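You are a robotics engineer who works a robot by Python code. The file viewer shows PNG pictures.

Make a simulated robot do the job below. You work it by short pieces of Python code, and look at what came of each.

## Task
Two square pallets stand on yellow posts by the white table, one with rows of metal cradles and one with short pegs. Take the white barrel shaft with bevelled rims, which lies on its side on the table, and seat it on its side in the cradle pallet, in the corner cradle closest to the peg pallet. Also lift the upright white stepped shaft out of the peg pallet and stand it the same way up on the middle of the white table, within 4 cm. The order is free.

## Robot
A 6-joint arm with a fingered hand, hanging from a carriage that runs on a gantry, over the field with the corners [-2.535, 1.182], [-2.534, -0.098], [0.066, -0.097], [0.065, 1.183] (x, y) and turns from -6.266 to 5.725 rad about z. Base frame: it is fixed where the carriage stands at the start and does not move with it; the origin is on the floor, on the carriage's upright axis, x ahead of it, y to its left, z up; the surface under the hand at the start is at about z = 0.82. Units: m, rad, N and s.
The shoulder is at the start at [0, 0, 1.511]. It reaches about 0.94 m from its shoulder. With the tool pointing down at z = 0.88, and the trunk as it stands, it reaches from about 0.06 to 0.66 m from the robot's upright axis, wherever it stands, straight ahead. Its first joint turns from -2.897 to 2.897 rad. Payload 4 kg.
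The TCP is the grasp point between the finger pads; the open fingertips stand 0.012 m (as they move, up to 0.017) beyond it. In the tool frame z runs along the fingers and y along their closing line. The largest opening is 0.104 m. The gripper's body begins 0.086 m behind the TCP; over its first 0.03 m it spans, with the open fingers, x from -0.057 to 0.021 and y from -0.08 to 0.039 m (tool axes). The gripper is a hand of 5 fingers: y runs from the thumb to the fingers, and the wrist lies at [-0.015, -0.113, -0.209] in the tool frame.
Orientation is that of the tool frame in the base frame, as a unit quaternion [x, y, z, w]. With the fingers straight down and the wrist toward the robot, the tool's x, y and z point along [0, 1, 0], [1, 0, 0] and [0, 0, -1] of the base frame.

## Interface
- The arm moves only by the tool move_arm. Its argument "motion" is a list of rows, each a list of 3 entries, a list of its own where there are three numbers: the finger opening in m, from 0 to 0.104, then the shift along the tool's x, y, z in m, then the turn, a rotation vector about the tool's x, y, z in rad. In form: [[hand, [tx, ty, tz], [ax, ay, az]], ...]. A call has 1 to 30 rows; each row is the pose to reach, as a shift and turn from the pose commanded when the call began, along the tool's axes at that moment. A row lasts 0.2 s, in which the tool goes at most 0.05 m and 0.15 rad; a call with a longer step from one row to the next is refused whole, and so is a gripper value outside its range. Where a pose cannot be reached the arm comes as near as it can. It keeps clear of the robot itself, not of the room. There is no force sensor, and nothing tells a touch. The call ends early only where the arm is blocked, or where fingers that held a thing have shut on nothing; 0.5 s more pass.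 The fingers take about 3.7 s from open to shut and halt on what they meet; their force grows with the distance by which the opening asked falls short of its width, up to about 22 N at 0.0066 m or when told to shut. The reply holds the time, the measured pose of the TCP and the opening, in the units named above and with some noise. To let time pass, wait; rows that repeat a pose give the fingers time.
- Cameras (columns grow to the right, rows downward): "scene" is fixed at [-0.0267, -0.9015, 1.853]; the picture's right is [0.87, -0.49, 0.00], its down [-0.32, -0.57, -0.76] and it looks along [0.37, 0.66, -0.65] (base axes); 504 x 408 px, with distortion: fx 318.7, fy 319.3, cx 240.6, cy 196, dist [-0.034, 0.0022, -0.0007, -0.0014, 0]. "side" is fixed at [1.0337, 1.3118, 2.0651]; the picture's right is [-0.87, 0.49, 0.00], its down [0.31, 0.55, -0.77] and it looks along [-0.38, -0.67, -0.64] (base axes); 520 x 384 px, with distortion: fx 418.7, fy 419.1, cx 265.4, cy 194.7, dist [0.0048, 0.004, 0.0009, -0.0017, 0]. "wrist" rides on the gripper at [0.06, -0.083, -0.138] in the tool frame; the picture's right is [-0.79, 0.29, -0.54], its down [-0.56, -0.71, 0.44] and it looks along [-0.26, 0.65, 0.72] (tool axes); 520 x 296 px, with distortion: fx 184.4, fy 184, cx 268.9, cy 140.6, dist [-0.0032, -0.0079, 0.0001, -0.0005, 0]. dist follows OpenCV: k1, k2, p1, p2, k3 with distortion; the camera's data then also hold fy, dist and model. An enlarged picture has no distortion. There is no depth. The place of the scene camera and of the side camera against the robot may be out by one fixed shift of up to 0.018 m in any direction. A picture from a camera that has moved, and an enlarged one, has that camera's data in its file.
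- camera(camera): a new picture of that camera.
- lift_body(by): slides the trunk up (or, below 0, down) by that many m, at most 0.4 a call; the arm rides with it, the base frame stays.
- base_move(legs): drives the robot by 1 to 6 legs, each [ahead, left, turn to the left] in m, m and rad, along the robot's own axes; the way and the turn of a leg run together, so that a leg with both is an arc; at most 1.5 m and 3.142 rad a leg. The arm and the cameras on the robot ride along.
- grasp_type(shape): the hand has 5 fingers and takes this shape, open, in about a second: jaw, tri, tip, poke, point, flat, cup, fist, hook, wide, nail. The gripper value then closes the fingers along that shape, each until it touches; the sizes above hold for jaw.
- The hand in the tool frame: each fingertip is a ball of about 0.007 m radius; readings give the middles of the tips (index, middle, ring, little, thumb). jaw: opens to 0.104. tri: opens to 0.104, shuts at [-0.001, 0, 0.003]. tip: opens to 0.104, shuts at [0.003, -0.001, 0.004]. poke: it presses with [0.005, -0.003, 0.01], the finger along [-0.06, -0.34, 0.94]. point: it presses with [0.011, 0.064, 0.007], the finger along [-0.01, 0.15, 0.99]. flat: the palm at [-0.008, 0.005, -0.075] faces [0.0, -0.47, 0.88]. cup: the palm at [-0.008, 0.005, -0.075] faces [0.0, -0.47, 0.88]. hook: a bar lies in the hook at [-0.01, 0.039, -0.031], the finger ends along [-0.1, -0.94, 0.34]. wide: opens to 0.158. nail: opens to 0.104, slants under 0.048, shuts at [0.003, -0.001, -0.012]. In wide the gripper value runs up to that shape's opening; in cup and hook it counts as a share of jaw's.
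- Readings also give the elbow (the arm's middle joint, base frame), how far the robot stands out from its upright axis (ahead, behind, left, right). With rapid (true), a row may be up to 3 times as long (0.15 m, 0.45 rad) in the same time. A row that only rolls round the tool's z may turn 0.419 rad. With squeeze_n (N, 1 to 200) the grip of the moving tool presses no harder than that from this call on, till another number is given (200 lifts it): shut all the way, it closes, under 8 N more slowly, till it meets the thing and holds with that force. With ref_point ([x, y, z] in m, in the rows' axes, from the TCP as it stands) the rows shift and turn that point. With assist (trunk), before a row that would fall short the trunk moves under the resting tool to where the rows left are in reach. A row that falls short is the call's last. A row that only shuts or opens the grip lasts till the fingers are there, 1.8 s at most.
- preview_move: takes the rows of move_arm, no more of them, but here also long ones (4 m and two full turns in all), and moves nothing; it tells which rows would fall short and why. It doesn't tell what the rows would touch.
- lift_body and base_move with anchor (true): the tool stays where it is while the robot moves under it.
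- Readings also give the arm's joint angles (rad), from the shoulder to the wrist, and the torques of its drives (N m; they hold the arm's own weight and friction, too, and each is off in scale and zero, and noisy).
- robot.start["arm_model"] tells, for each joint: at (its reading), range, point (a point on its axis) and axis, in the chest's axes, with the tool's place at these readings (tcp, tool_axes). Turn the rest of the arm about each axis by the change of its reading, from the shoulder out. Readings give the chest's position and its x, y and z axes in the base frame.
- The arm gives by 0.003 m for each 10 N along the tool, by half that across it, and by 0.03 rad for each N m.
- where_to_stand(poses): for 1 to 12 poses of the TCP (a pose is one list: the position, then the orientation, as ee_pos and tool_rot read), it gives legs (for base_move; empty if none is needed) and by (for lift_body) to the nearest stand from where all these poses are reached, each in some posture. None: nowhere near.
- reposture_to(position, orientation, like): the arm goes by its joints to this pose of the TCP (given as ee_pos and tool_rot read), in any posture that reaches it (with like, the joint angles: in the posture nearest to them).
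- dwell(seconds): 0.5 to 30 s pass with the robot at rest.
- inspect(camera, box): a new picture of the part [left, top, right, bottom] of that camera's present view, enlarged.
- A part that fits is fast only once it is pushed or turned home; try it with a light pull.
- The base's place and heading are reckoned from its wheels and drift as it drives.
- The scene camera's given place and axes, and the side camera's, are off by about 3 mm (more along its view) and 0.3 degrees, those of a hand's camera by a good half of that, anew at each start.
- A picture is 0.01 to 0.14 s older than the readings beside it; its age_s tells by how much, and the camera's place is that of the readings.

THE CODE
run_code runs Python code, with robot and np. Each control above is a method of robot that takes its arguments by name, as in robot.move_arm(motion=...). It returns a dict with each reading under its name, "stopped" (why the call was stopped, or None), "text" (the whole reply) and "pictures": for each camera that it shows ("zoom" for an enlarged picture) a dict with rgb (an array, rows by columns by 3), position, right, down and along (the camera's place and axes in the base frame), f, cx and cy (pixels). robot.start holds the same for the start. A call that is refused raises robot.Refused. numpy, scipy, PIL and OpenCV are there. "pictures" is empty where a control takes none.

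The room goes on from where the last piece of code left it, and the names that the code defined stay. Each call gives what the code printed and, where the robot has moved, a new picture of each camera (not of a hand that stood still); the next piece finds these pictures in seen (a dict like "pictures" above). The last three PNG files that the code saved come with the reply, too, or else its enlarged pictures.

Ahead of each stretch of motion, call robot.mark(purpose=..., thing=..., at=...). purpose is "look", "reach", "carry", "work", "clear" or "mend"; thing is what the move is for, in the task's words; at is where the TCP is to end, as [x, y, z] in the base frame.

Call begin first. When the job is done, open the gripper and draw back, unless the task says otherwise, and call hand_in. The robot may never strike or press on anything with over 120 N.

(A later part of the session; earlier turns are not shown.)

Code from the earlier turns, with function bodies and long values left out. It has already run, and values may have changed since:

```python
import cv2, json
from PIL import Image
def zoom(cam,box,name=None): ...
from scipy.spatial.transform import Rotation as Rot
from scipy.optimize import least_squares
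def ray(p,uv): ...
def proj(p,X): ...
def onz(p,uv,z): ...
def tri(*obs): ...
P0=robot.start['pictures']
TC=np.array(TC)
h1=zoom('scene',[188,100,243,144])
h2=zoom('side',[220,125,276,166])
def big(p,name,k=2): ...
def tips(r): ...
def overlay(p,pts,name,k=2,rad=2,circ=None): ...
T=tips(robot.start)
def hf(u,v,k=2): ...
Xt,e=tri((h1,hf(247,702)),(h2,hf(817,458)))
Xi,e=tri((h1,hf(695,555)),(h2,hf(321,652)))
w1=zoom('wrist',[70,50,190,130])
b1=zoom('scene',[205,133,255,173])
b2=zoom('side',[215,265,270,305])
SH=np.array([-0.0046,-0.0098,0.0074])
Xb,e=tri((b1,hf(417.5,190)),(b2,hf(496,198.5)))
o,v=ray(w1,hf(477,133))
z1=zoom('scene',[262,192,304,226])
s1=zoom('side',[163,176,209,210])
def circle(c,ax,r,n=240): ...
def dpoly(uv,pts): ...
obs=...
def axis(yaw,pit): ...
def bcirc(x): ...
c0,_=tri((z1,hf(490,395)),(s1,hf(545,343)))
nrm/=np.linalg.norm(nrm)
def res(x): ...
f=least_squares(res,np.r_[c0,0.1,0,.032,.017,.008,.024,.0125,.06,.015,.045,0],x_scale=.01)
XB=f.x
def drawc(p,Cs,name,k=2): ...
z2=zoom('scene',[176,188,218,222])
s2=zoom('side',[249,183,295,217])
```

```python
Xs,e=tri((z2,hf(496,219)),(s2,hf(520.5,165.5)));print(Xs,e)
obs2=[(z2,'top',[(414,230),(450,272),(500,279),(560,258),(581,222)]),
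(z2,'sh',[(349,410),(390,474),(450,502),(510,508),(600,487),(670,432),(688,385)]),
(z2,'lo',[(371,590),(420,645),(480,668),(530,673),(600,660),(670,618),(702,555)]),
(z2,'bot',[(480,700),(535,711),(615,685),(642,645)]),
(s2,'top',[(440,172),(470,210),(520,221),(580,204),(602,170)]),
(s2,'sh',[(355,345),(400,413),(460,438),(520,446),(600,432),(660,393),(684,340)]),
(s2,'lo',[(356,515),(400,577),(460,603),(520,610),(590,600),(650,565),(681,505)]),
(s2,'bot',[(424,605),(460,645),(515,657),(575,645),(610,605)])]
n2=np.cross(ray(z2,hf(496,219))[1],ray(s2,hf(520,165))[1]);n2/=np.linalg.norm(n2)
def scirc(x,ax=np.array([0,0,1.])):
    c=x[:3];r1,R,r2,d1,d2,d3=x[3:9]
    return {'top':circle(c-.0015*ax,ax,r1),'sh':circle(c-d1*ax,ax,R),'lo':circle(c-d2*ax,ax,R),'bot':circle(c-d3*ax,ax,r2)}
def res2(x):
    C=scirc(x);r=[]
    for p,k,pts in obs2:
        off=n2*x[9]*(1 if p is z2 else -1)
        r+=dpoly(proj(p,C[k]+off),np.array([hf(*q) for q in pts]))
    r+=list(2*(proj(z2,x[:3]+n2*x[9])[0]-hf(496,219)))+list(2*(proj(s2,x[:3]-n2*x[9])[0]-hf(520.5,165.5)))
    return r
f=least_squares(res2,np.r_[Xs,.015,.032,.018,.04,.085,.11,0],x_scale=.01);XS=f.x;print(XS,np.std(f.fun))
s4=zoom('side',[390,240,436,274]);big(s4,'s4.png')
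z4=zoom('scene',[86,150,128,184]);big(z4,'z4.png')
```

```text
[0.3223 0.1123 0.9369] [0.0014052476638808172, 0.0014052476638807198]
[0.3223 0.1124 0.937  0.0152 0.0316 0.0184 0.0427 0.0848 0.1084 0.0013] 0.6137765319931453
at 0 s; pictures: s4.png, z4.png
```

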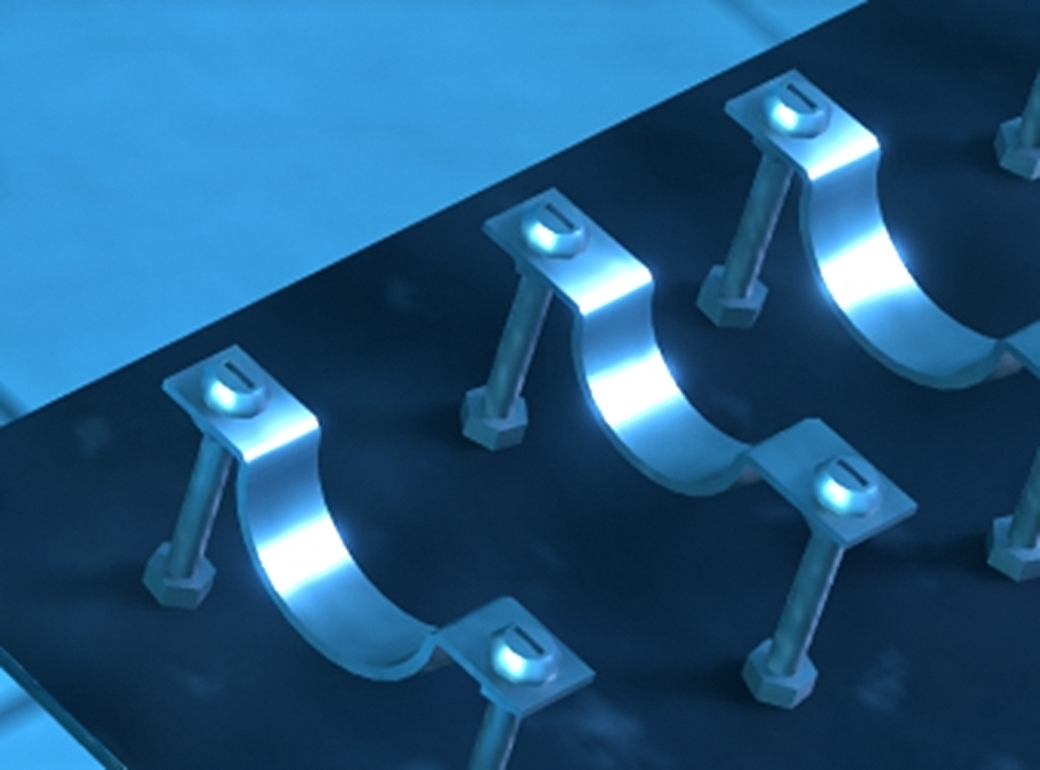

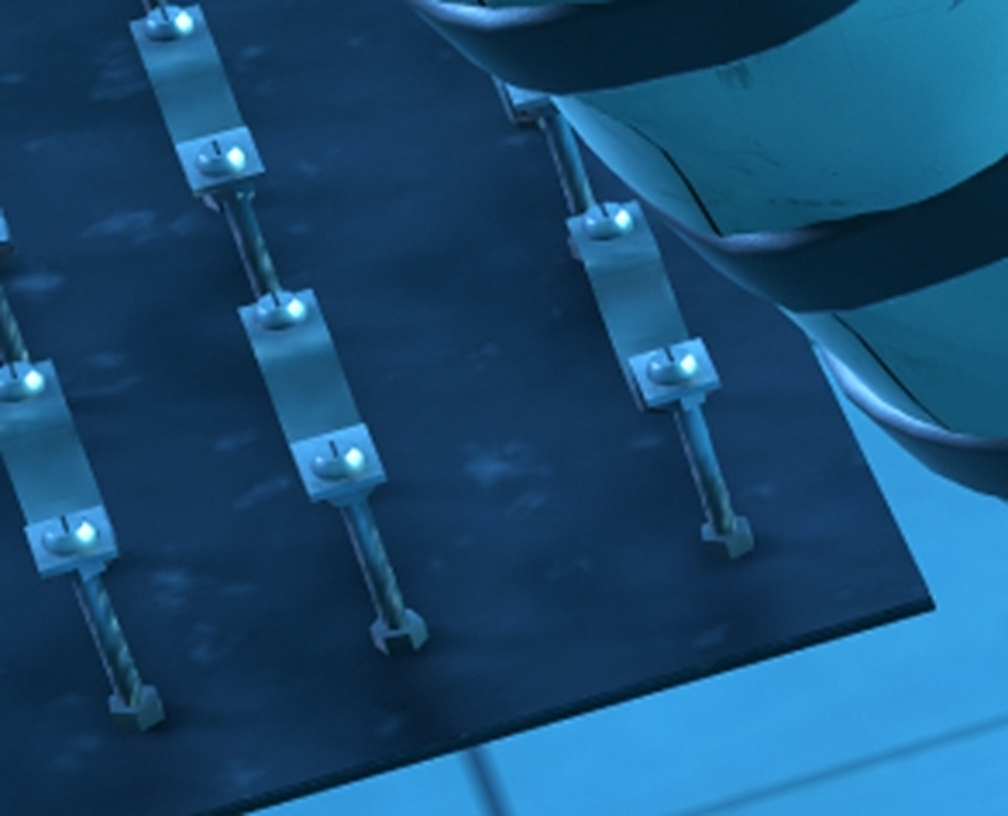

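```python
prs=[((720,386),(164,384)),((646,405),(236,345)),((638,201),(523,713)),((567,218),(594,673)),((701,337),(245,460)),((628,356),(317,421)),
((385,479),(484,227)),((311,500),(554,188)),((312,288),(848,544)),((238,307),(917,504)),((364,423),(581,311)),((289,444),(651,273))]
FL=[]
for a,b in prs:
    X,e=tri((z4,hf(*a)),(s4,hf(*b)));FL.append(X);print(X,e[0])
FL=np.array(FL)
def onx(p,uv,x):
    o,v=ray(p,uv); return o+v*(x-o[0])/v[0]
for x,pts in [(FL[[0,2,4],0].mean(),[(245,480),(250,530),(275,585),(320,640),(370,667),(410,660),(432,632)]),(FL[[6,8,10],0].mean(),[(582,330),(588,375),(615,425),(655,467),(700,483),(730,470),(746,450)])]:
    Q=np.array([onx(s4,hf(*q),x) for q in pts]);print(Q)
    f=least_squares(lambda u:np.linalg.norm(Q[:,1:]-u[:2],axis=1)-u[2],[.665,.875,.02]);print(f.x,f.fun)
print('barrel',XB[:3]-SH,'stepped',XS[:3]-SH,'table',TC.mean(0)-SH)
```

```text
[0.0714 0.6244 0.8737] 0.00040841109355499737
[0.0552 0.6241 0.8743] 0.00035437503751387307
[0.0715 0.7067 0.8748] 0.00031094214088416683
[0.0558 0.7066 0.8753] 0.0004004185041584175
[0.072  0.6442 0.8746] 0.0005631341151884204
[0.056  0.6439 0.8751] 0.0004946866683907756
[-0.001   0.6245  0.8739] 0.0003164952682228421
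[-0.0171  0.624   0.8744] 9.585221422414692e-05
[-0.0009  0.7068  0.875 ] 0.00024429604951854087
[-0.0169  0.7064  0.8754] 0.00026206879985598105
[-0.0008  0.6472  0.8746] 0.0004228600254166192
[-0.017   0.6468  0.8749] 0.0002333870405547235
[[0.0716 0.6445 0.8695]
 [0.0716 0.6483 0.8607]
 [0.0716 0.6559 0.8546]
 [0.0716 0.6671 0.8521]
 [0.0716 0.6776 0.856 ]
 [0.0716 0.6842 0.8645]
 [0.0716 0.6864 0.8737]]
[0.6652 0.8732 0.021 ] [ 0.      0.0001 -0.0002  0.0001  0.0001 -0.0002  0.0001]
[[-0.0009  0.6481  0.8705]
 [-0.0009  0.6519  0.8628]
 [-0.0009  0.6596  0.8579]
 [-0.0009  0.6692  0.8567]
 [-0.0009  0.678   0.8613]
 [-0.0009  0.6823  0.8688]
 [-0.0009  0.6838  0.8753]]
[0.6656 0.8746 0.018 ] [ 0.      0.0001 -0.0003  0.0002  0.0001 -0.0004  0.0002]
barrel [ 0.6343 -0.0919  0.8956] stepped [0.3269 0.1222 0.9296] table [ 0.8326 -0.2607  0.8601]
at 0 s; pictures: none, as the robot has not moved
```

```python
AM=robot.start['arm_model'];q0=np.array(AM['at']);PT=np.array(AM['point']);AX=np.array(AM['axis']);RG=np.array(AM['range'])
def fk(q):
    R=np.eye(3);t=np.zeros(3);pts=[]
    for i in range(7):
        pts.append(R@PT[i]+t)
        if np.linalg.norm(AX[i])>0:
            Ri=Rot.from_rotvec(AX[i]/np.linalg.norm(AX[i])*(q[i]-q0[i])).as_matrix()
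            t=t+R@(PT[i]-Ri@PT[i]);R=R@Ri
    return R@np.array(AM['tcp'])+t,R@np.array(AM['tool_axes']).T,np.array(pts)
idx=[0,1,3,4,5,6]
def ik(p,Rm,chest,qi=q0,head=0):
    H=Rot.from_euler('z',head).as_matrix()
    def r(u):
        q=np.zeros(7);q[idx]=u;a,b,_=fk(q)
        return np.r_[H@a+chest-p,.3*Rot.from_matrix(H@b@Rm.T).as_rotvec()]
    f=least_squares(r,np.clip(np.array(qi)[idx],RG[idx,0]+1e-3,RG[idx,1]-1e-3),bounds=(RG[idx,0],RG[idx,1]))
    q=np.zeros(7);q[idx]=f.x
    return q,np.linalg.norm(f.fun),fk(q)[2]@H.T+chest
D0=np.array([[0,1,0],[1,0,0],[0,0,-1.]]).T
def down(yaw,tilt=0): return Rot.from_euler('z',yaw).as_matrix()@D0@Rot.from_euler('x',-tilt).as_matrix()
def pose(p,Rm): return list(map(float,p))+list(map(float,Rot.from_matrix(Rm).as_quat()))
pS=np.array([.327,.122,.905]);pM=np.array([.8326,-.2607,.945]);pB=np.array([.634,-.092,.895]);pC=np.array([.032,.675,.864])
for ps in ([pose(pS,down(0))],[pose(pM,down(-.2)),pose(pM+[0,0,.08],down(-.2))],[pose(pB,down(np.pi/2))],[pose(pB,down(-np.pi/2))]):
    try: print(robot.where_to_stand(poses=ps)['text'])
    except Exception as e: print(e)
for cz in (1.511,1.4,1.3,1.25,1.2):
    print('chest z',cz)
    ch=np.array([.06,-.09,cz])
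    for n,p,Rm in [('S',pS,down(0)),('S.6',pS,down(.6)),('Sup',pS+[0,0,.15],down(0.3)),('M',pM,down(-.2)),('Mt',pM,down(-.2,.15)),('B+',pB,down(np.pi/2)),('B-',pB,down(-np.pi/2))]:
        q,e,pts=ik(p,Rm,ch);print(' ',n,q.round(2),round(e,4),'elbow',pts[3].round(3))
```

```text
legs: []
by: 0.0
legs: None
by: None
legs: None
by: None
legs: [[0.0656, 0.075, 0.0]]
by: -0.1
chest z 1.511
  S [-0.65 -0.02  0.    1.95 -1.47 -1.94  2.08] 0.0864 elbow [ 0.084 -0.072  1.134]
  S.6 [-0.66 -0.36  0.    1.95  0.06 -0.94 -0.  ] 0.0 elbow [-0.017 -0.15   1.146]
  Sup [-0.45 -0.13  0.    2.36 -1.36 -1.66  1.49] 0.0 elbow [ 0.049 -0.095  1.133]
  M [ 0.24  0.97  0.    0.21 -0.02 -0.47 -0.02] 0.0575 elbow [ 0.382 -0.169  1.329]
  Mt [ 0.24  0.93  0.    0.21 -0.02 -0.32 -0.02] 0.0436 elbow [ 0.375 -0.168  1.318]
  B+ [ 0.29  0.94  0.    0.04 -0.95 -0.83 -1.08] 0.0441 elbow [ 0.372 -0.184  1.32 ]
  B- [ 0.02  0.61  0.    0.99 -1.47 -2.01  3.  ] 0.1143 elbow [ 0.307 -0.096  1.225]
chest z 1.4
  S [-0.6  -0.08  0.    2.21 -1.47 -1.92  1.97] 0.0128 elbow [ 0.068 -0.085  1.022]
  S.6 [-0.76 -0.33  0.    2.27  0.36 -1.29 -0.21] 0.0 elbow [-0.002 -0.149  1.032]
  Sup [-0.63 -0.02  0.    2.57 -0.51 -1.98  0.74] 0.0081 elbow [ 0.084 -0.073  1.023]
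  M [ 0.25  1.12  0.    0.21 -0.03 -0.66 -0.02] 0.0154 elbow [ 0.404 -0.176  1.269]
  Mt [ 0.25  0.99  0.    0.42 -0.04 -0.61 -0.01] 0.0 elbow [ 0.384 -0.173  1.225]
  B+ [ 0.32  1.09  0.    0.03 -1.22 -0.92 -0.8 ] 0.0126 elbow [ 0.394 -0.199  1.26 ]
  B- [ 0.02  0.76  0.    0.87 -1.47 -2.01  3.  ] 0.0656 elbow [ 0.347 -0.097  1.155]
chest z 1.3
  S [-0.63 -0.07  0.    2.46 -0.94 -2.01  1.42] 0.0061 elbow [ 0.07  -0.083  0.922]
  S.6 [-0.61 -0.2   0.    2.51 -0.08 -1.66  0.09] 0.0 elbow [ 0.029 -0.112  0.924]
  Sup [-0.6   0.12  0.    2.57 -0.32 -2.01  0.53] 0.0752 elbow [ 0.128 -0.043  0.931]
  M [ 0.25  1.1   0.    0.56 -0.06 -1.01  0.01] 0.0 elbow [ 0.401 -0.177  1.163]
  Mt [ 0.25  0.93  0.    0.85 -0.07 -0.98  0.02] 0.0 elbow [ 0.373 -0.171  1.105]
  B+ [ 0.32  1.24  0.    0.03 -1.47 -0.96 -0.51] 0.0063 elbow [ 0.409 -0.205  1.212]
  B- [ 0.02  1.05  0.    0.54 -1.47 -2.01  3.  ] 0.0736 elbow [ 0.404 -0.097  1.144]
chest z 1.25
  S [-0.6  -0.05  0.    2.57 -0.75 -2.01  1.19] 0.0291 elbow [ 0.074 -0.08   0.873]
  S.6 [-0.62 -0.06  0.    2.57 -0.05 -1.87  0.06] 0.0101 elbow [ 0.072 -0.081  0.873]
  Sup [-0.59  0.19  0.    2.57 -0.26 -2.01  0.46] 0.1097 elbow [ 0.151 -0.029  0.888]
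  M [ 0.25  1.12  0.    0.68 -0.08 -1.15  0.03] 0.0 elbow [ 0.403 -0.178  1.119]
  Mt [ 0.25  0.96  0.    0.94 -0.09 -1.1   0.04] 0.0 elbow [ 0.379 -0.173  1.066]
  B+ [ 0.3   1.3   0.    0.03 -1.47 -0.98 -0.45] 0.0346 elbow [ 0.416 -0.199  1.185]
  B- [ 0.02  1.23  0.    0.3  -1.47 -2.01  3.  ] 0.0817 elbow [ 0.427 -0.097  1.16 ]
chest z 1.2
  S [-0.58  0.01  0.    2.57 -0.64 -2.01  1.06] 0.0606 elbow [ 0.096 -0.066  0.825]
  S.6 [-0.63  0.08  0.    2.57 -0.02 -2.01  0.04] 0.0329 elbow [ 0.114 -0.051  0.828]
  Sup [-0.59  0.27  0.    2.57 -0.22 -2.01  0.41] 0.1427 elbow [ 0.174 -0.014  0.848]
  M [ 0.25  1.16  0.    0.74 -0.11 -1.25  0.06] 0.0 elbow [ 0.408 -0.181  1.085]
  Mt [ 0.26  1.01  0.    0.99 -0.12 -1.21  0.07] 0.0 elbow [ 0.388 -0.177  1.033]
  B+ [ 0.28  1.37  0.    0.03 -1.47 -0.99 -0.39] 0.0612 elbow [ 0.421 -0.192  1.16 ]
  B- [ 0.02  1.4   0.    0.1  -1.47 -2.01  3.  ] 0.0856 elbow [ 0.437 -0.097  1.174]
at 0 s; pictures: scene, wrist, side
```

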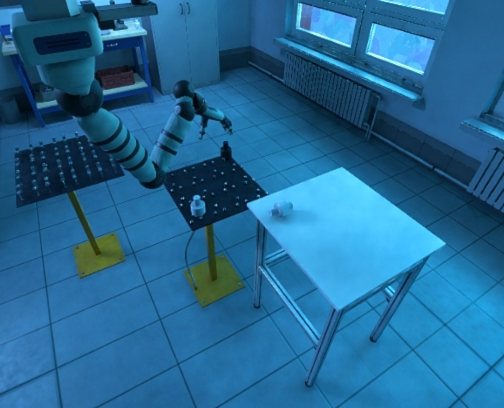

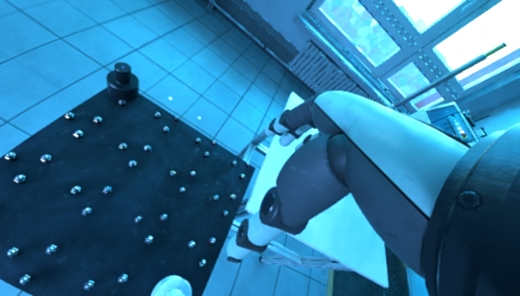

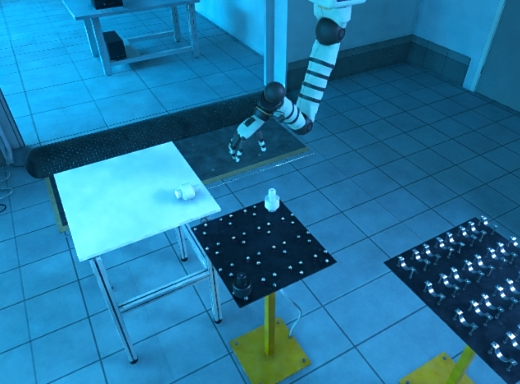

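```python
def margin(q):
    m=np.minimum(q-RG[:,0],RG[:,1]-q)[idx];return min(m.min(),abs(q[3]-.21))
seeds=[np.array([0,.7,0,1.2,a,b,c]) for a,b,c in [(0,-1.2,0),(1,-1.2,-1.5),(-1,-1.2,1.5),(1,-1,0.5),(-1,-1,-.5)]]
def best(p,Rm,ch):
    out=[]
    for s in seeds:
        s=s.copy();s[0]=-np.arctan2(p[1]-ch[1],p[0]-ch[0])
        q,e,pts=ik(p,Rm,ch,s)
        if e<1e-4: out.append((margin(q),q,pts))
    return max(out,key=lambda t:t[0]) if out else None
import time;t0=time.time()
for cz in (1.4,1.32):
  for yaw,by in [(np.pi/2,-.09),(-np.pi/2,-.09),(-np.pi/2,.1),(-np.pi/2,.25)]:
    for tilt in (-.2,0,.2):
        b=best(pB,down(yaw,tilt),np.array([.06,by,cz]))
        print(cz,round(yaw,2),by,tilt,None if b is None else (round(b[0],2),b[1].round(2),b[2][3].round(2)))
print(time.time()-t0)
print(down(0,.2))
```

```text
1.4 1.57 -0.09 -0.2 (np.float64(0.08), array([ 0.25,  1.01,  0.  ,  0.29, -1.25, -1.11, -0.63]), array([ 0.39, -0.17,  1.23]))
1.4 1.57 -0.09 0 None
1.4 1.57 -0.09 0.2 None
1.4 -1.57 -0.09 -0.2 None
1.4 -1.57 -0.09 0 (np.float64(0.03), array([-0.33,  0.99,  0.  ,  0.24,  1.43, -0.96,  0.58]), array([0.38, 0.02, 1.23]))
1.4 -1.57 -0.09 0.2 None
1.4 -1.57 0.1 -0.2 (np.float64(0.13), array([ 0.08,  0.85,  0.  ,  0.65,  1.34, -1.11,  0.17]), array([0.37, 0.07, 1.18]))
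1.4 -1.57 0.1 0 (np.float64(0.09), array([ 0.  ,  0.85,  0.  ,  0.58,  1.38, -0.91,  0.24]), array([0.37, 0.1 , 1.18]))
1.4 -1.57 0.1 0.2 (np.float64(0.11), array([-0.07,  0.9 ,  0.  ,  0.35,  1.36, -0.7 ,  0.42]), array([0.38, 0.12, 1.2 ]))
1.4 -1.57 0.25 -0.2 (np.float64(0.1), array([ 0.36,  1.01,  0.  ,  0.31,  0.83, -0.99,  0.44]), array([0.38, 0.13, 1.23]))
1.4 -1.57 0.25 0 (np.float64(0.09), array([ 0.28,  0.98,  0.  ,  0.3 ,  0.98, -0.8 ,  0.41]), array([0.38, 0.16, 1.22]))
1.4 -1.57 0.25 0.2 None
1.32 1.57 -0.09 -0.2 None
1.32 1.57 -0.09 0 (np.float64(0.01), array([ 0.32,  1.21,  0.  ,  0.04, -1.45, -0.96, -0.55]), array([ 0.41, -0.21,  1.22]))
1.32 1.57 -0.09 0.2 None
1.32 -1.57 -0.09 -0.2 None
1.32 -1.57 -0.09 0 None
1.32 -1.57 -0.09 0.2 None
1.32 -1.57 0.1 -0.2 (np.float64(0.01), array([ 0.35,  0.85,  0.  ,  0.95, -1.42, -1.99,  2.59]), array([ 0.35, -0.01,  1.1 ]))
1.32 -1.57 0.1 0 None
1.32 -1.57 0.1 0.2 None
1.32 -1.57 0.25 -0.2 (np.float64(0.26), array([ 0.34,  1.05,  0.  ,  0.51,  1.2 , -1.12,  0.03]), array([0.39, 0.14, 1.16]))
1.32 -1.57 0.25 0 (np.float64(0.16), array([ 0.26,  0.98,  0.  ,  0.59,  1.31, -0.93, -0.  ]), array([0.38, 0.16, 1.14]))
1.32 -1.57 0.25 0.2 (np.float64(0.12), array([ 0.2 ,  0.93,  0.  ,  0.61,  1.34, -0.72,  0.05]), array([0.38, 0.19, 1.12]))
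2.7666971683502197
[[ 0.      0.9801  0.1987]
 [ 1.      0.      0.    ]
 [ 0.      0.1987 -0.9801]]
at 0 s; pictures: none, as the robot has not moved
```

```python
def lean(yaw,l,tilt=0): return Rot.from_euler('y',-l).as_matrix()@down(yaw,tilt)
print(lean(np.pi/2,.3))
for cz in (1.42,1.36,1.31):
  for yaw,by in [(np.pi/2,-.09),(-np.pi/2,-.09)]:
    for l in (.15,.3,.45,.6):
        b=best(pB,lean(yaw,l),np.array([.06,by,cz]))
        b2=best(pB+[0,0,.08],lean(yaw,l),np.array([.06,by,cz]))
        print(cz,round(yaw,2),by,l,None if b is None else (round(b[0],2),b[1].round(2),b[2][3].round(2)),None if b2 is None else b2[1].round(2))
for z in (.91,.95):
  for t in (0,.1,.2):
    print(z,t,robot.where_to_stand(poses=[pose([.8326,-.2607,z],down(-.21,t))])['text'])
```

```text
[[-0.9553  0.      0.2955]
 [ 0.      1.      0.    ]
 [-0.2955  0.     -0.9553]]
1.42 1.57 -0.09 0.15 (np.float64(0.11), array([ 0.34,  0.93,  0.  ,  0.32, -1.3 , -0.89, -0.77]), array([ 0.37, -0.2 ,  1.22])) None
1.42 1.57 -0.09 0.3 (np.float64(0.05), array([ 0.36,  0.74,  0.  ,  0.7 , -1.41, -0.86, -0.66]), array([ 0.32, -0.19,  1.17])) None
1.42 1.57 -0.09 0.45 (np.float64(0.06), array([ 0.38,  0.61,  0.  ,  0.94, -1.41, -0.8 , -0.71]), array([ 0.29, -0.18,  1.13])) None
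1.42 1.57 -0.09 0.6 (np.float64(0.12), array([ 0.4 ,  0.5 ,  0.  ,  1.1 , -1.35, -0.73, -0.82]), array([ 0.26, -0.17,  1.11])) None
1.42 -1.57 -0.09 0.15 None None
1.42 -1.57 -0.09 0.3 None None
1.42 -1.57 -0.09 0.45 (np.float64(0.02), array([-0.39,  0.52,  0.  ,  1.05,  1.45, -0.8 ,  0.67]), array([ 0.26, -0.01,  1.11])) None
1.42 -1.57 -0.09 0.6 (np.float64(0.11), array([-0.41,  0.42,  0.  ,  1.17,  1.36, -0.72,  0.83]), array([ 0.23, -0.01,  1.09])) None
1.36 1.57 -0.09 0.15 None None
1.36 1.57 -0.09 0.3 None None
1.36 1.57 -0.09 0.45 None None
1.36 1.57 -0.09 0.6 None None
1.36 -1.57 -0.09 0.15 None None
1.36 -1.57 -0.09 0.3 None None
1.36 -1.57 -0.09 0.45 None None
1.36 -1.57 -0.09 0.6 None None
1.31 1.57 -0.09 0.15 None None
1.31 1.57 -0.09 0.3 None None
1.31 1.57 -0.09 0.45 None None
1.31 1.57 -0.09 0.6 None None
1.31 -1.57 -0.09 0.15 None None
1.31 -1.57 -0.09 0.3 None None
1.31 -1.57 -0.09 0.45 None None
1.31 -1.57 -0.09 0.6 None None
0.91 0 legs: None
by: None
0.91 0.1 legs: [[0.0656, -0.0943, 0.0]]
by: -0.4
0.91 0.2 legs: [[0.0656, -0.0943, 0.0]]
by: -0.4
0.95 0 legs: None
by: None
0.95 0.1 legs: [[0.0656, -0.0943, 0.0]]
by: -0.3
0.95 0.2 legs: [[0.0656, -0.0943, 0.0]]
by: -0.3
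at 0 s; pictures: scene, wrist, side
```

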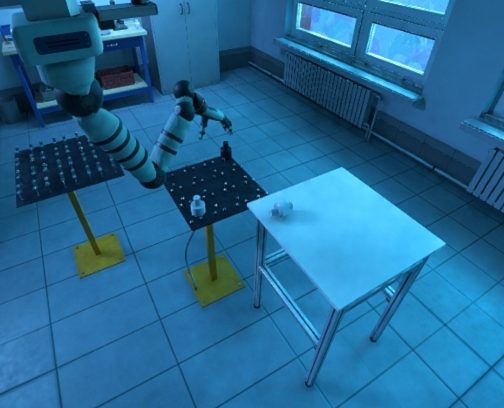

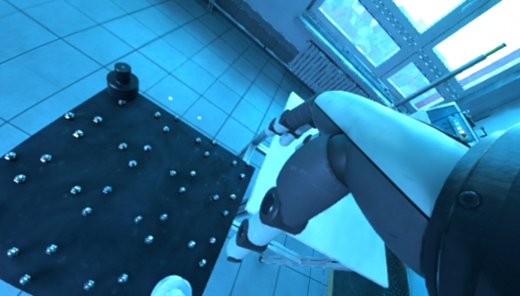

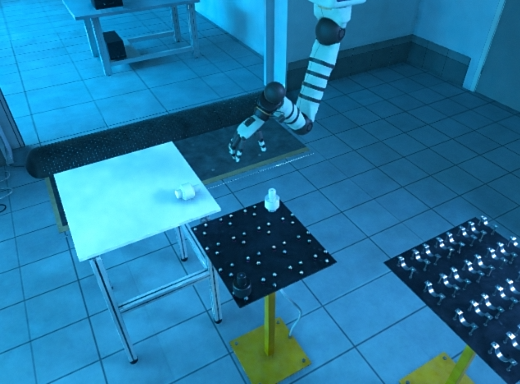

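```python
for cz in (1.32,1.27):
  for by in (.2,.28,.36):
    for l in (0,.15,.3):
        b=best(pB,lean(-np.pi/2,l),np.array([.06,by,cz]))
        b2=best(pB+[0,0,.07],lean(-np.pi/2,l),np.array([.06,by,cz]))
        print(cz,by,l,None if b is None else (b[1].round(2),b[2][3].round(2)),None if b2 is None else b2[1].round(2))
CP=np.array([.4501,.1659,1.1865]);CR=D0.copy()
def relrow(g,p,Rm,P=None,R_=None):
    P=CP if P is None else P;R_=CR if R_ is None else R_
    return [float(g),list(map(float,R_.T@(p-P))),list(map(float,Rot.from_matrix(R_.T@Rm).as_rotvec()))]
ch0=np.array([0,0,1.511])
for cz in (1.35,1.32,1.29,1.26):
    ch=np.array([.06,-.09,cz])
    r=robot.preview_move(motion=[relrow(.104,np.array([.8326,-.2607,z])-ch+ch0,down(-.21)) for z in (.98,.91)])
    print(cz,r['text'],ik(np.array([.8326,-.2607,.91]),down(-.21),ch)[0])
```

```text
1.32 0.2 0 (array([ 0.18,  0.94,  0.  ,  0.68,  1.46, -0.93, -0.09]), array([0.38, 0.14, 1.13])) None
1.32 0.2 0.15 (array([ 0.19,  0.8 ,  0.  ,  0.98,  1.46, -0.96, -0.09]), array([0.35, 0.15, 1.08])) None
1.32 0.2 0.3 (array([ 0.2 ,  0.67,  0.  ,  1.2 ,  1.38, -0.98,  0.01]), array([0.32, 0.15, 1.05])) None
1.32 0.28 0 (array([ 0.31,  1.02,  0.  ,  0.51,  1.2 , -0.91,  0.07]), array([0.38, 0.18, 1.15])) [ 0.31  1.09  0.    0.6   1.42 -0.95 -0.2 ]
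1.32 0.28 0.15 (array([ 0.33,  0.85,  0.  ,  0.86,  1.21, -0.97,  0.04]), array([0.35, 0.18, 1.1 ])) [ 0.32  0.95  0.    0.91  1.45 -1.   -0.24]
1.32 0.28 0.3 (array([ 0.35,  0.72,  0.  ,  1.09,  1.11, -1.  ,  0.14]), array([0.32, 0.18, 1.06])) [ 0.34  0.83  0.    1.15  1.39 -1.05 -0.17]
1.32 0.36 0 None [ 0.44  1.25  0.    0.24  1.03 -0.88  0.12]
1.32 0.36 0.15 (array([ 0.47,  0.96,  0.  ,  0.61,  0.91, -0.91,  0.24]), array([0.35, 0.21, 1.14])) [ 0.46  1.03  0.    0.72  1.13 -1.   -0.01]
1.32 0.36 0.3 (array([ 0.5 ,  0.81,  0.  ,  0.9 ,  0.82, -0.97,  0.32]), array([0.32, 0.22, 1.09])) [ 0.48  0.89  0.    0.98  1.05 -1.06  0.06]
1.27 0.2 0 None None
1.27 0.2 0.15 None None
1.27 0.2 0.3 None None
1.27 0.28 0 (array([ 0.31,  1.07,  0.  ,  0.58,  1.37, -0.95, -0.13]), array([0.39, 0.17, 1.12])) None
1.27 0.28 0.15 (array([ 0.32,  0.92,  0.  ,  0.9 ,  1.39, -1.  , -0.16]), array([0.36, 0.18, 1.07])) None
1.27 0.28 0.3 (array([ 0.34,  0.79,  0.  ,  1.14,  1.31, -1.04, -0.08]), array([0.34, 0.18, 1.03])) None
1.27 0.36 0 (array([ 0.45,  1.26,  0.  ,  0.14,  0.95, -0.84,  0.23]), array([0.39, 0.2 , 1.19])) [ 0.43  1.3   0.    0.3   1.17 -0.94 -0.04]
1.27 0.36 0.15 (array([ 0.46,  1.  ,  0.  ,  0.7 ,  1.07, -0.98,  0.06]), array([0.36, 0.21, 1.1 ])) [ 0.45  1.11  0.    0.73  1.27 -1.03 -0.17]
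1.27 0.36 0.3 (array([ 0.49,  0.86,  0.  ,  0.97,  0.98, -1.04,  0.14]), array([0.33, 0.21, 1.05])) [ 0.47  0.97  0.    0.99  1.23 -1.1  -0.12]
1.35 would fall short: row 1, 2 (row 1: the arm can't take that pose from this posture; short by 0.204 m and 0.105 rad; the last pose is in reach with the trunk moved by -0.05 m; with assist the robot looks for a place from which the rows are in reach)
fingertips at the last pose, as now bent (base frame): [[0.832, -0.172, 1.067], [0.828, -0.192, 1.066], [0.824, -0.213, 1.07], [0.815, -0.236, 1.088], [0.715, -0.158, 1.069]] [ 0.2429  1.1393  0.      0.2147 -0.0233 -0.6916 -0.0104]
1.32 would fall short: row 1, 2 (row 1: the arm can't take that pose from this posture; short by 0.173 m and 0.087 rad; the last pose is in reach with the trunk moved by -0.05 m; with assist the robot looks for a place from which the rows are in reach)
fingertips at the last pose, as now bent (base frame): [[0.832, -0.172, 1.097], [0.828, -0.192, 1.096], [0.824, -0.213, 1.1], [0.815, -0.236, 1.118], [0.715, -0.158, 1.099]] [ 0.2438  1.1825  0.      0.2146 -0.0271 -0.7471 -0.0083]
1.29 would fall short: row 1 (row 1: the arm can't take that pose from this posture; short by 0.137 m and 0.052 rad; another posture of the arm reaches the last pose; with assist the robot looks for a place from which the rows are in reach)
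fingertips at the last pose, as now bent (base frame): [[0.832, -0.172, 1.127], [0.828, -0.193, 1.126], [0.824, -0.213, 1.13], [0.815, -0.236, 1.148], [0.715, -0.158, 1.129]] [ 0.2448  1.1166  0.      0.448  -0.0345 -0.9189 -0.0004]
1.26 every row is in reach
fingertips at the last pose, as now bent (base frame): [[0.832, -0.172, 1.157], [0.828, -0.193, 1.156], [0.824, -0.213, 1.16], [0.815, -0.236, 1.178], [0.715, -0.158, 1.159]] [ 0.2456  1.099   0.      0.577  -0.0416 -1.0302  0.0072]
at 0 s; pictures: scene, wrist, side
```

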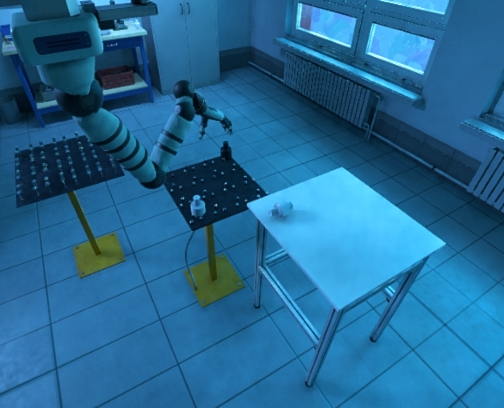

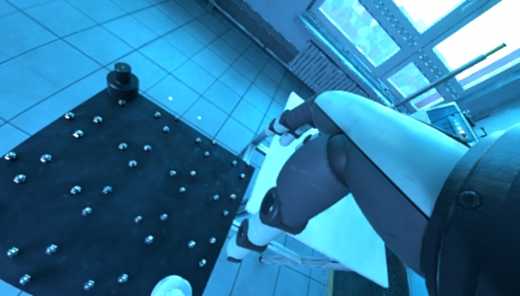

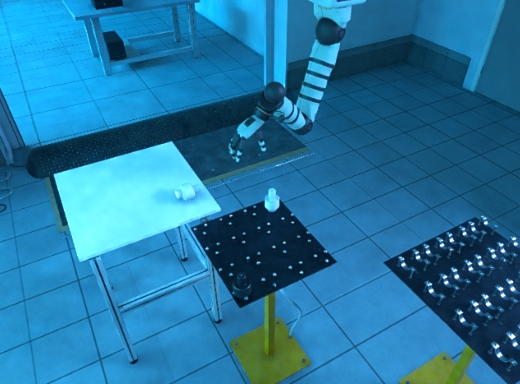

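```python
robot.mark(purpose='reach',thing='upright white stepped shaft',at=[.327,.122,.909])
r=robot.grasp_type(shape='tri');print(r['text']);last=r
h1=zoom('scene',[188,100,243,144]);h2=zoom('side',[220,125,276,166])
T=tips(r)
overlay(h1,T+SH,'h1.png',circ=.007);overlay(h2,T+SH,'h2.png',circ=.007);
```

```text
t: 0.9
ee_pos: [0.4495, 0.1663, 1.186]
tool_rot: [0.707, 0.707, -0.001, -0.001]
gripper_width: 0.1038
shape: tri
fingertips: [[0.0107, 0.0588, 0.003], [-0.0101, 0.0592, 0.0042], [-0.0252, -0.0077, -0.0497], [-0.0417, -0.0113, -0.0553], [0.0008, -0.0587, 0.0017]]
joint angles: [-0.312, 0.314, 0.0, 2.197, -0.538, -1.937, 0.761]
joint torques: [0.58, 15.24, 0.28, 6.43, 0.35, 0.6, 0.02]
elbow: [0.1461, 0.0479, 1.1638]
trunk travel left (down, up): [-0.461, 0.137]
robot x, y, heading: [-0.0005, 0.0, -0.001]
stands out: [0.526, 0.094, 0.245, 0.094]
chest position: [0.0007, 0.0004, 1.511]
chest axes: [[1.0, 0.0, 0.0], [0.0, 1.0, 0.0], [0.0, 0.0, 1.0]]
at 1 s; pictures: scene, wrist, side, h1.png, h2.png
```

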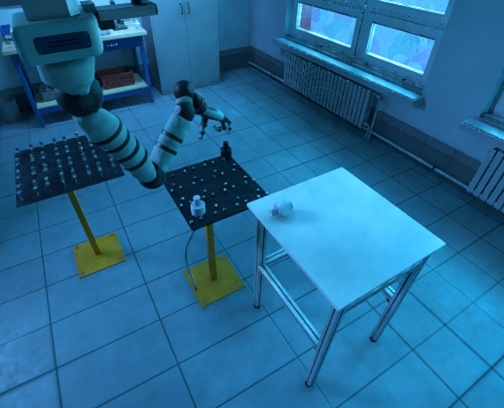

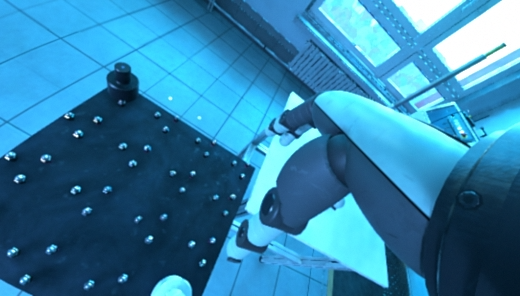

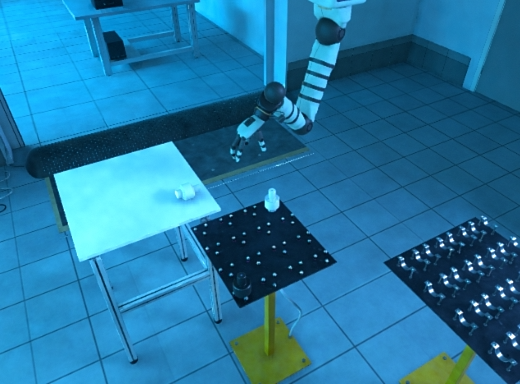

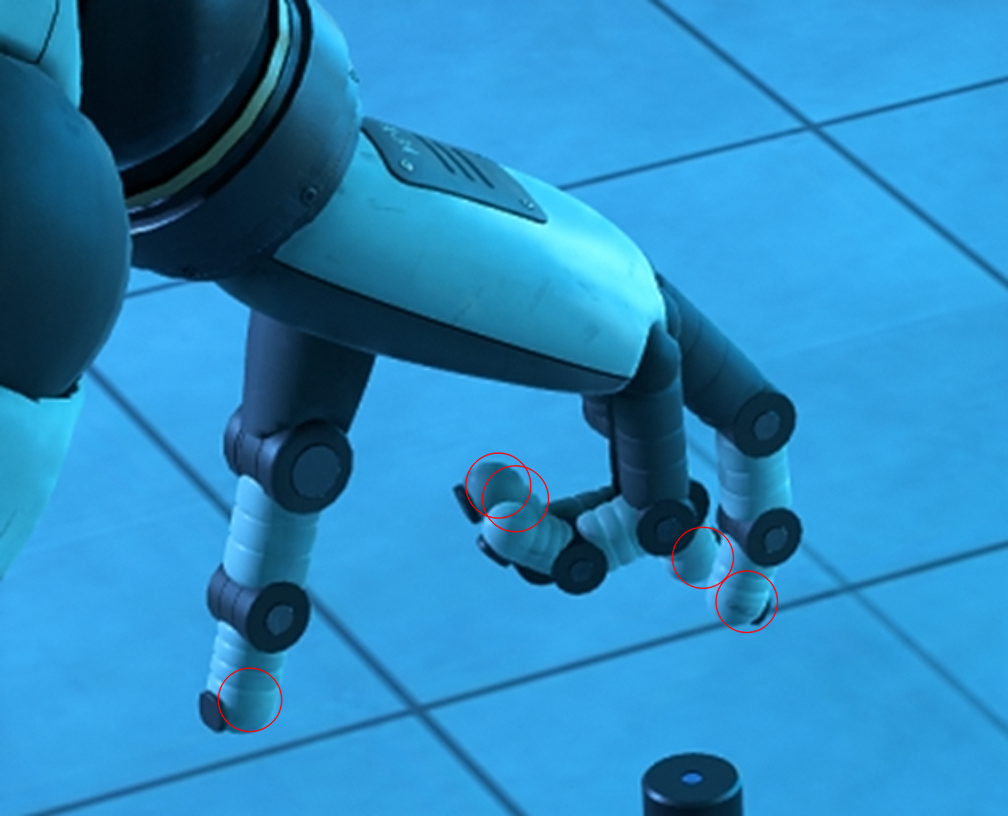

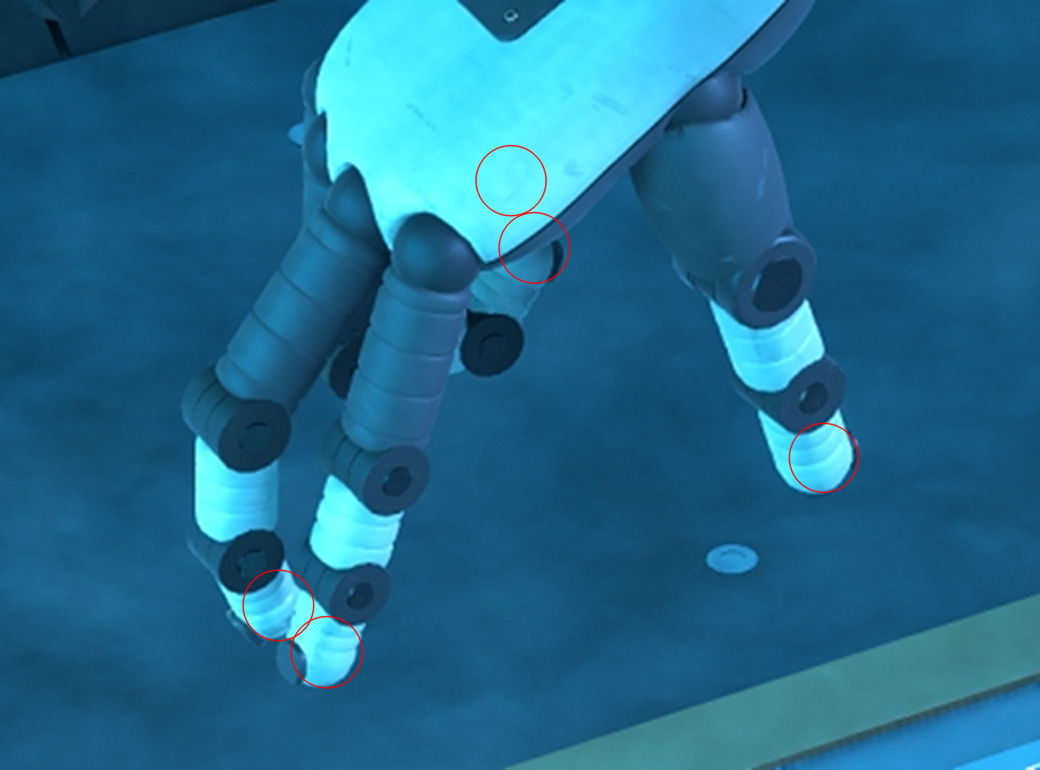

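```python
def totool(X,r): return Rot.from_quat(r['tool_rot']).inv().apply(X-np.array(r['ee_pos']))
def ontoolx(p,uv,x,r):
    o,v=ray(p,uv);o=totool(o-SH,r);v=Rot.from_quat(r['tool_rot']).inv().apply(v);return o+v*(x-o[0])/v[0]
print('ring DIP',ontoolx(h2,hf(492,345),-.019,r),ontoolx(h1,hf(537,560),-.034,r))
print('ring PIP',ontoolx(h2,hf(365,368),-.021,r),ontoolx(h1,hf(680,505),-.037,r))
print('little DIP',ontoolx(h1,hf(580,568),-.052,r),'PIP',ontoolx(h1,hf(668,527),-.056,r))
print('index DIP',ontoolx(h2,hf(358,594),.018,r),'PIP',ontoolx(h2,hf(396,481),.019,r),'MCP',ontoolx(h2,hf(435,255),.012,r))
print('thumb IP',ontoolx(h2,hf(812,399),.008,r),'MCP',ontoolx(h2,hf(776,285),.01,r))
```

```text
ring DIP [-0.019   0.0054 -0.0345] [-0.034  -0.0034 -0.0348]
ring PIP [-0.021   0.0325 -0.0366] [-0.037   0.03   -0.0406]
little DIP [-0.052  -0.0016 -0.0411] PIP [-0.056   0.0176 -0.0477]
index DIP [ 0.018   0.0548 -0.0136] PIP [ 0.019   0.0459 -0.0376] MCP [ 0.012   0.0322 -0.0805]
thumb IP [ 0.008  -0.0521 -0.0185] MCP [ 0.01   -0.043  -0.0492]
at 1 s; pictures: none, as the robot has not moved
```

```python
from math import comb
def bez(P,s):
    n=len(P)-1;return sum(comb(n,i)*(1-s)**(n-i)*s**i*np.array(P[i],float) for i in range(n+1))
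def ss(t): t=np.clip(t,0,1);return t*t*(3-2*t)
def cur(r=None):
    r=last if r is None else r
    return np.array(r['ee_pos']),Rot.from_quat(r['tool_rot']).as_matrix()
def mkrows(path,P=None,R_=None):
    if P is None: P,R_=cur()
    return [relrow(g,p,Rm,P,R_) for g,p,Rm in path]
def check(path,ch=None,q=None,head=None,show=True):
    ch=np.array(last['chest position']) if ch is None else ch;q=np.array(last['joint angles']) if q is None else q
    head=last['robot x, y, heading'][2] if head is None else head
    pp,RR=path[0][1:]
    for g,p,Rm in path:
        q,e,pts=ik(p,Rm,ch,q,head)
        if show: print(round(g,3),p.round(3),'step',round(np.linalg.norm(p-pp),3),round(Rot.from_matrix(RR.T@Rm).magnitude(),3),q[idx].round(2),round(e,4),'elb',pts[3].round(2))
        pp,RR=p,Rm
    return q
def ayaw(p,ch):
    d=p[:2]-ch[:2];return np.arctan2(d[1],d[0])-np.arcsin(OFF/np.linalg.norm(d))
a,b,_=fk(np.array([0,.3,0,1.9,0,-1.554,0]));print(a,b);OFF=a[1]
S=XS[:3]-SH
P,R_=cur();ch=np.array(last['chest position'])
pre=np.array([S[0],S[1],.965])
N=14;path=[]
for i in range(1,N+1):
    s=ss(i/N);p=bez([P,[.39,.145,1.15],[S[0],S[1],1.08],pre],s)
    path.append((.104+(.06-.104)*i/N,p,down(ayaw(p,ch)*ss(i/N/.42))))
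check(path);rows=mkrows(path)
print(robot.preview_move(motion=rows)['text'])
```

```text
[ 0.5446  0.015  -0.3968] [[-0.      1.      0.0003]
 [ 1.      0.      0.0001]
 [ 0.0001  0.0003 -1.    ]]
0.101 [0.447 0.165 1.184] step 0.0 0.0 [-0.31  0.3   2.21 -0.51 -1.92  0.72] 0.0 elb [0.14 0.05 1.16]
0.098 [0.44  0.163 1.18 ] step 0.009 0.062 [-0.31  0.26  2.24 -0.43 -1.89  0.59] 0.0 elb [0.13 0.04 1.16]
0.095 [0.428 0.159 1.172] step 0.014 0.079 [-0.31  0.21  2.27 -0.31 -1.85  0.41] 0.0 elb [0.11 0.03 1.15]
0.091 [0.414 0.154 1.16 ] step 0.019 0.078 [-0.31  0.15  2.31 -0.17 -1.81  0.21] 0.0 elb [0.09 0.03 1.14]
0.088 [0.398 0.148 1.146] step 0.023 0.057 [-0.32  0.07  2.33 -0.05 -1.76  0.06] 0.0 elb [0.06 0.02 1.14]
0.085 [0.382 0.142 1.127] step 0.026 0.018 [-0.32 -0.    2.36 -0.   -1.71  0.  ] 0.0 elb [0.03 0.01 1.13]
0.082 [0.366 0.136 1.105] step 0.028 0.001 [-0.32 -0.09  2.36 -0.   -1.63  0.  ] 0.0 elb [0.   0.   1.13]
0.079 [0.352 0.131 1.081] step 0.029 0.001 [-0.32 -0.17  2.35 -0.   -1.54  0.  ] 0.0 elb [-0.02 -0.01  1.13]
0.076 [0.341 0.127 1.054] step 0.029 0.001 [-0.32 -0.23  2.32 -0.   -1.44  0.  ] 0.0 elb [-0.05 -0.02  1.14]
0.073 [0.334 0.125 1.028] step 0.027 0.001 [-0.32 -0.28  2.27  0.   -1.34 -0.  ] 0.0 elb [-0.07 -0.02  1.14]
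0.069 [0.329 0.123 1.004] step 0.025 0.0 [-0.32 -0.32  2.22  0.   -1.26 -0.  ] 0.0 elb [-0.08 -0.02  1.14]
0.066 [0.327 0.122 0.984] step 0.02 0.0 [-0.32 -0.33  2.17  0.   -1.19 -0.  ] 0.0 elb [-0.08 -0.03  1.14]
0.063 [0.327 0.122 0.97 ] step 0.014 0.0 [-0.32 -0.34  2.13  0.   -1.15 -0.  ] 0.0 elb [-0.08 -0.03  1.14]
0.06 [0.327 0.122 0.965] step 0.005 0.0 [-0.32 -0.34  2.12  0.   -1.13 -0.  ] 0.0 elb [-0.09 -0.03  1.14]
every row is in reach
fingertips at the last pose, as now bent (base frame): [[0.38, 0.15, 0.962], [0.387, 0.131, 0.961], [0.329, 0.095, 1.015], [0.33, 0.079, 1.02], [0.272, 0.104, 0.963]]
at 1 s; pictures: scene, wrist, side
```

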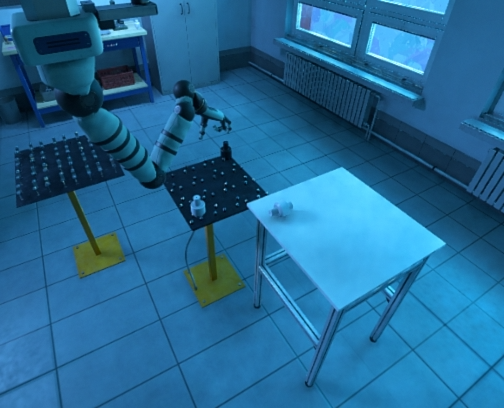

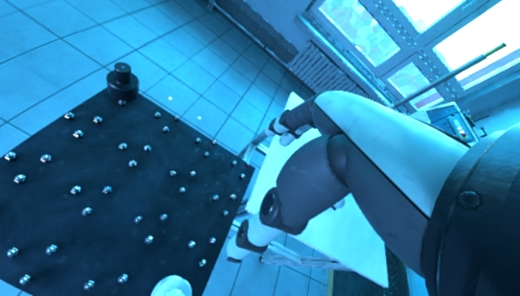

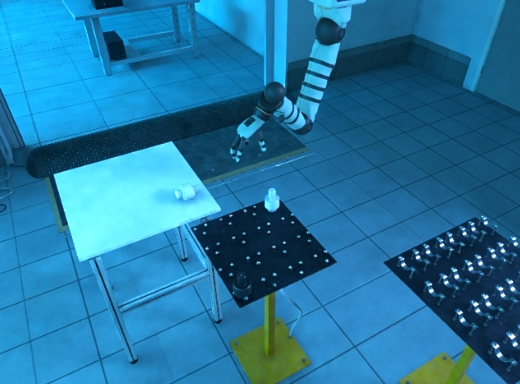

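```python
robot.mark(purpose='reach',thing='upright white stepped shaft',at=[.327,.122,.912])
last=robot.move_arm(motion=rows);print(last['text'])
def zat(cam,X,w):
    p=robot.camera(camera=cam)['pictures'][cam] if cam=='wrist' else P0[cam]
    H,W=p['rgb'].shape[:2];u,v=proj(p,np.array(X)+(0 if cam=='wrist' else SH))[0];h=w*H/W
    l=int(np.clip(round(u-w/2),0,W-w));t=int(np.clip(round(v-h/2),0,H-round(h)))
    return zoom(cam,[l,t,int(l+w),int(t+round(h))])
T=tips(last)
h1=zat('scene',[S[0],S[1],.93],52);h2=zat('side',[S[0],S[1],.93],56);w1=zat('wrist',[S[0],S[1],.94],130)
overlay(h1,T[[0,1,4]]+SH,'h1.png',circ=.007);overlay(h2,T[[0,1,4]]+SH,'h2.png',circ=.007);overlay(w1,np.vstack([T[[0,1,4]],S]),'w1.png',circ=.007);
```

```text
t: 4.2
ee_pos: [0.3271, 0.1219, 0.9642]
tool_rot: [0.588, 0.809, 0.0, 0.0]
gripper_width: 0.0597
shape: tri
fingertips: [[0.0094, 0.0403, 0.0043], [-0.01, 0.0363, 0.004], [-0.0257, -0.0069, -0.0553], [-0.0422, -0.0098, -0.0616], [-0.0003, -0.0372, 0.0031]]
joint angles: [-0.316, -0.339, 0.0, 2.117, 0.0, -1.133, 0.0]
joint torques: [0.46, 3.49, 0.18, 9.36, 0.18, 0.81, 0.04]
elbow: [-0.083, -0.0289, 1.1409]
joints allow a turn about the tool's z of: [0.0, 0.0]
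trunk travel left (down, up): [-0.461, 0.137]
robot x, y, heading: [-0.0005, 0.0, -0.001]
stands out: [0.398, 0.156, 0.168, 0.094]
chest position: [0.0007, 0.0004, 1.511]
chest axes: [[1.0, 0.0, 0.0], [0.0, 1.0, 0.0], [0.0, 0.0, 1.0]]
at 4 s; pictures: scene, wrist, side, h1.png, h2.png, w1.png
```

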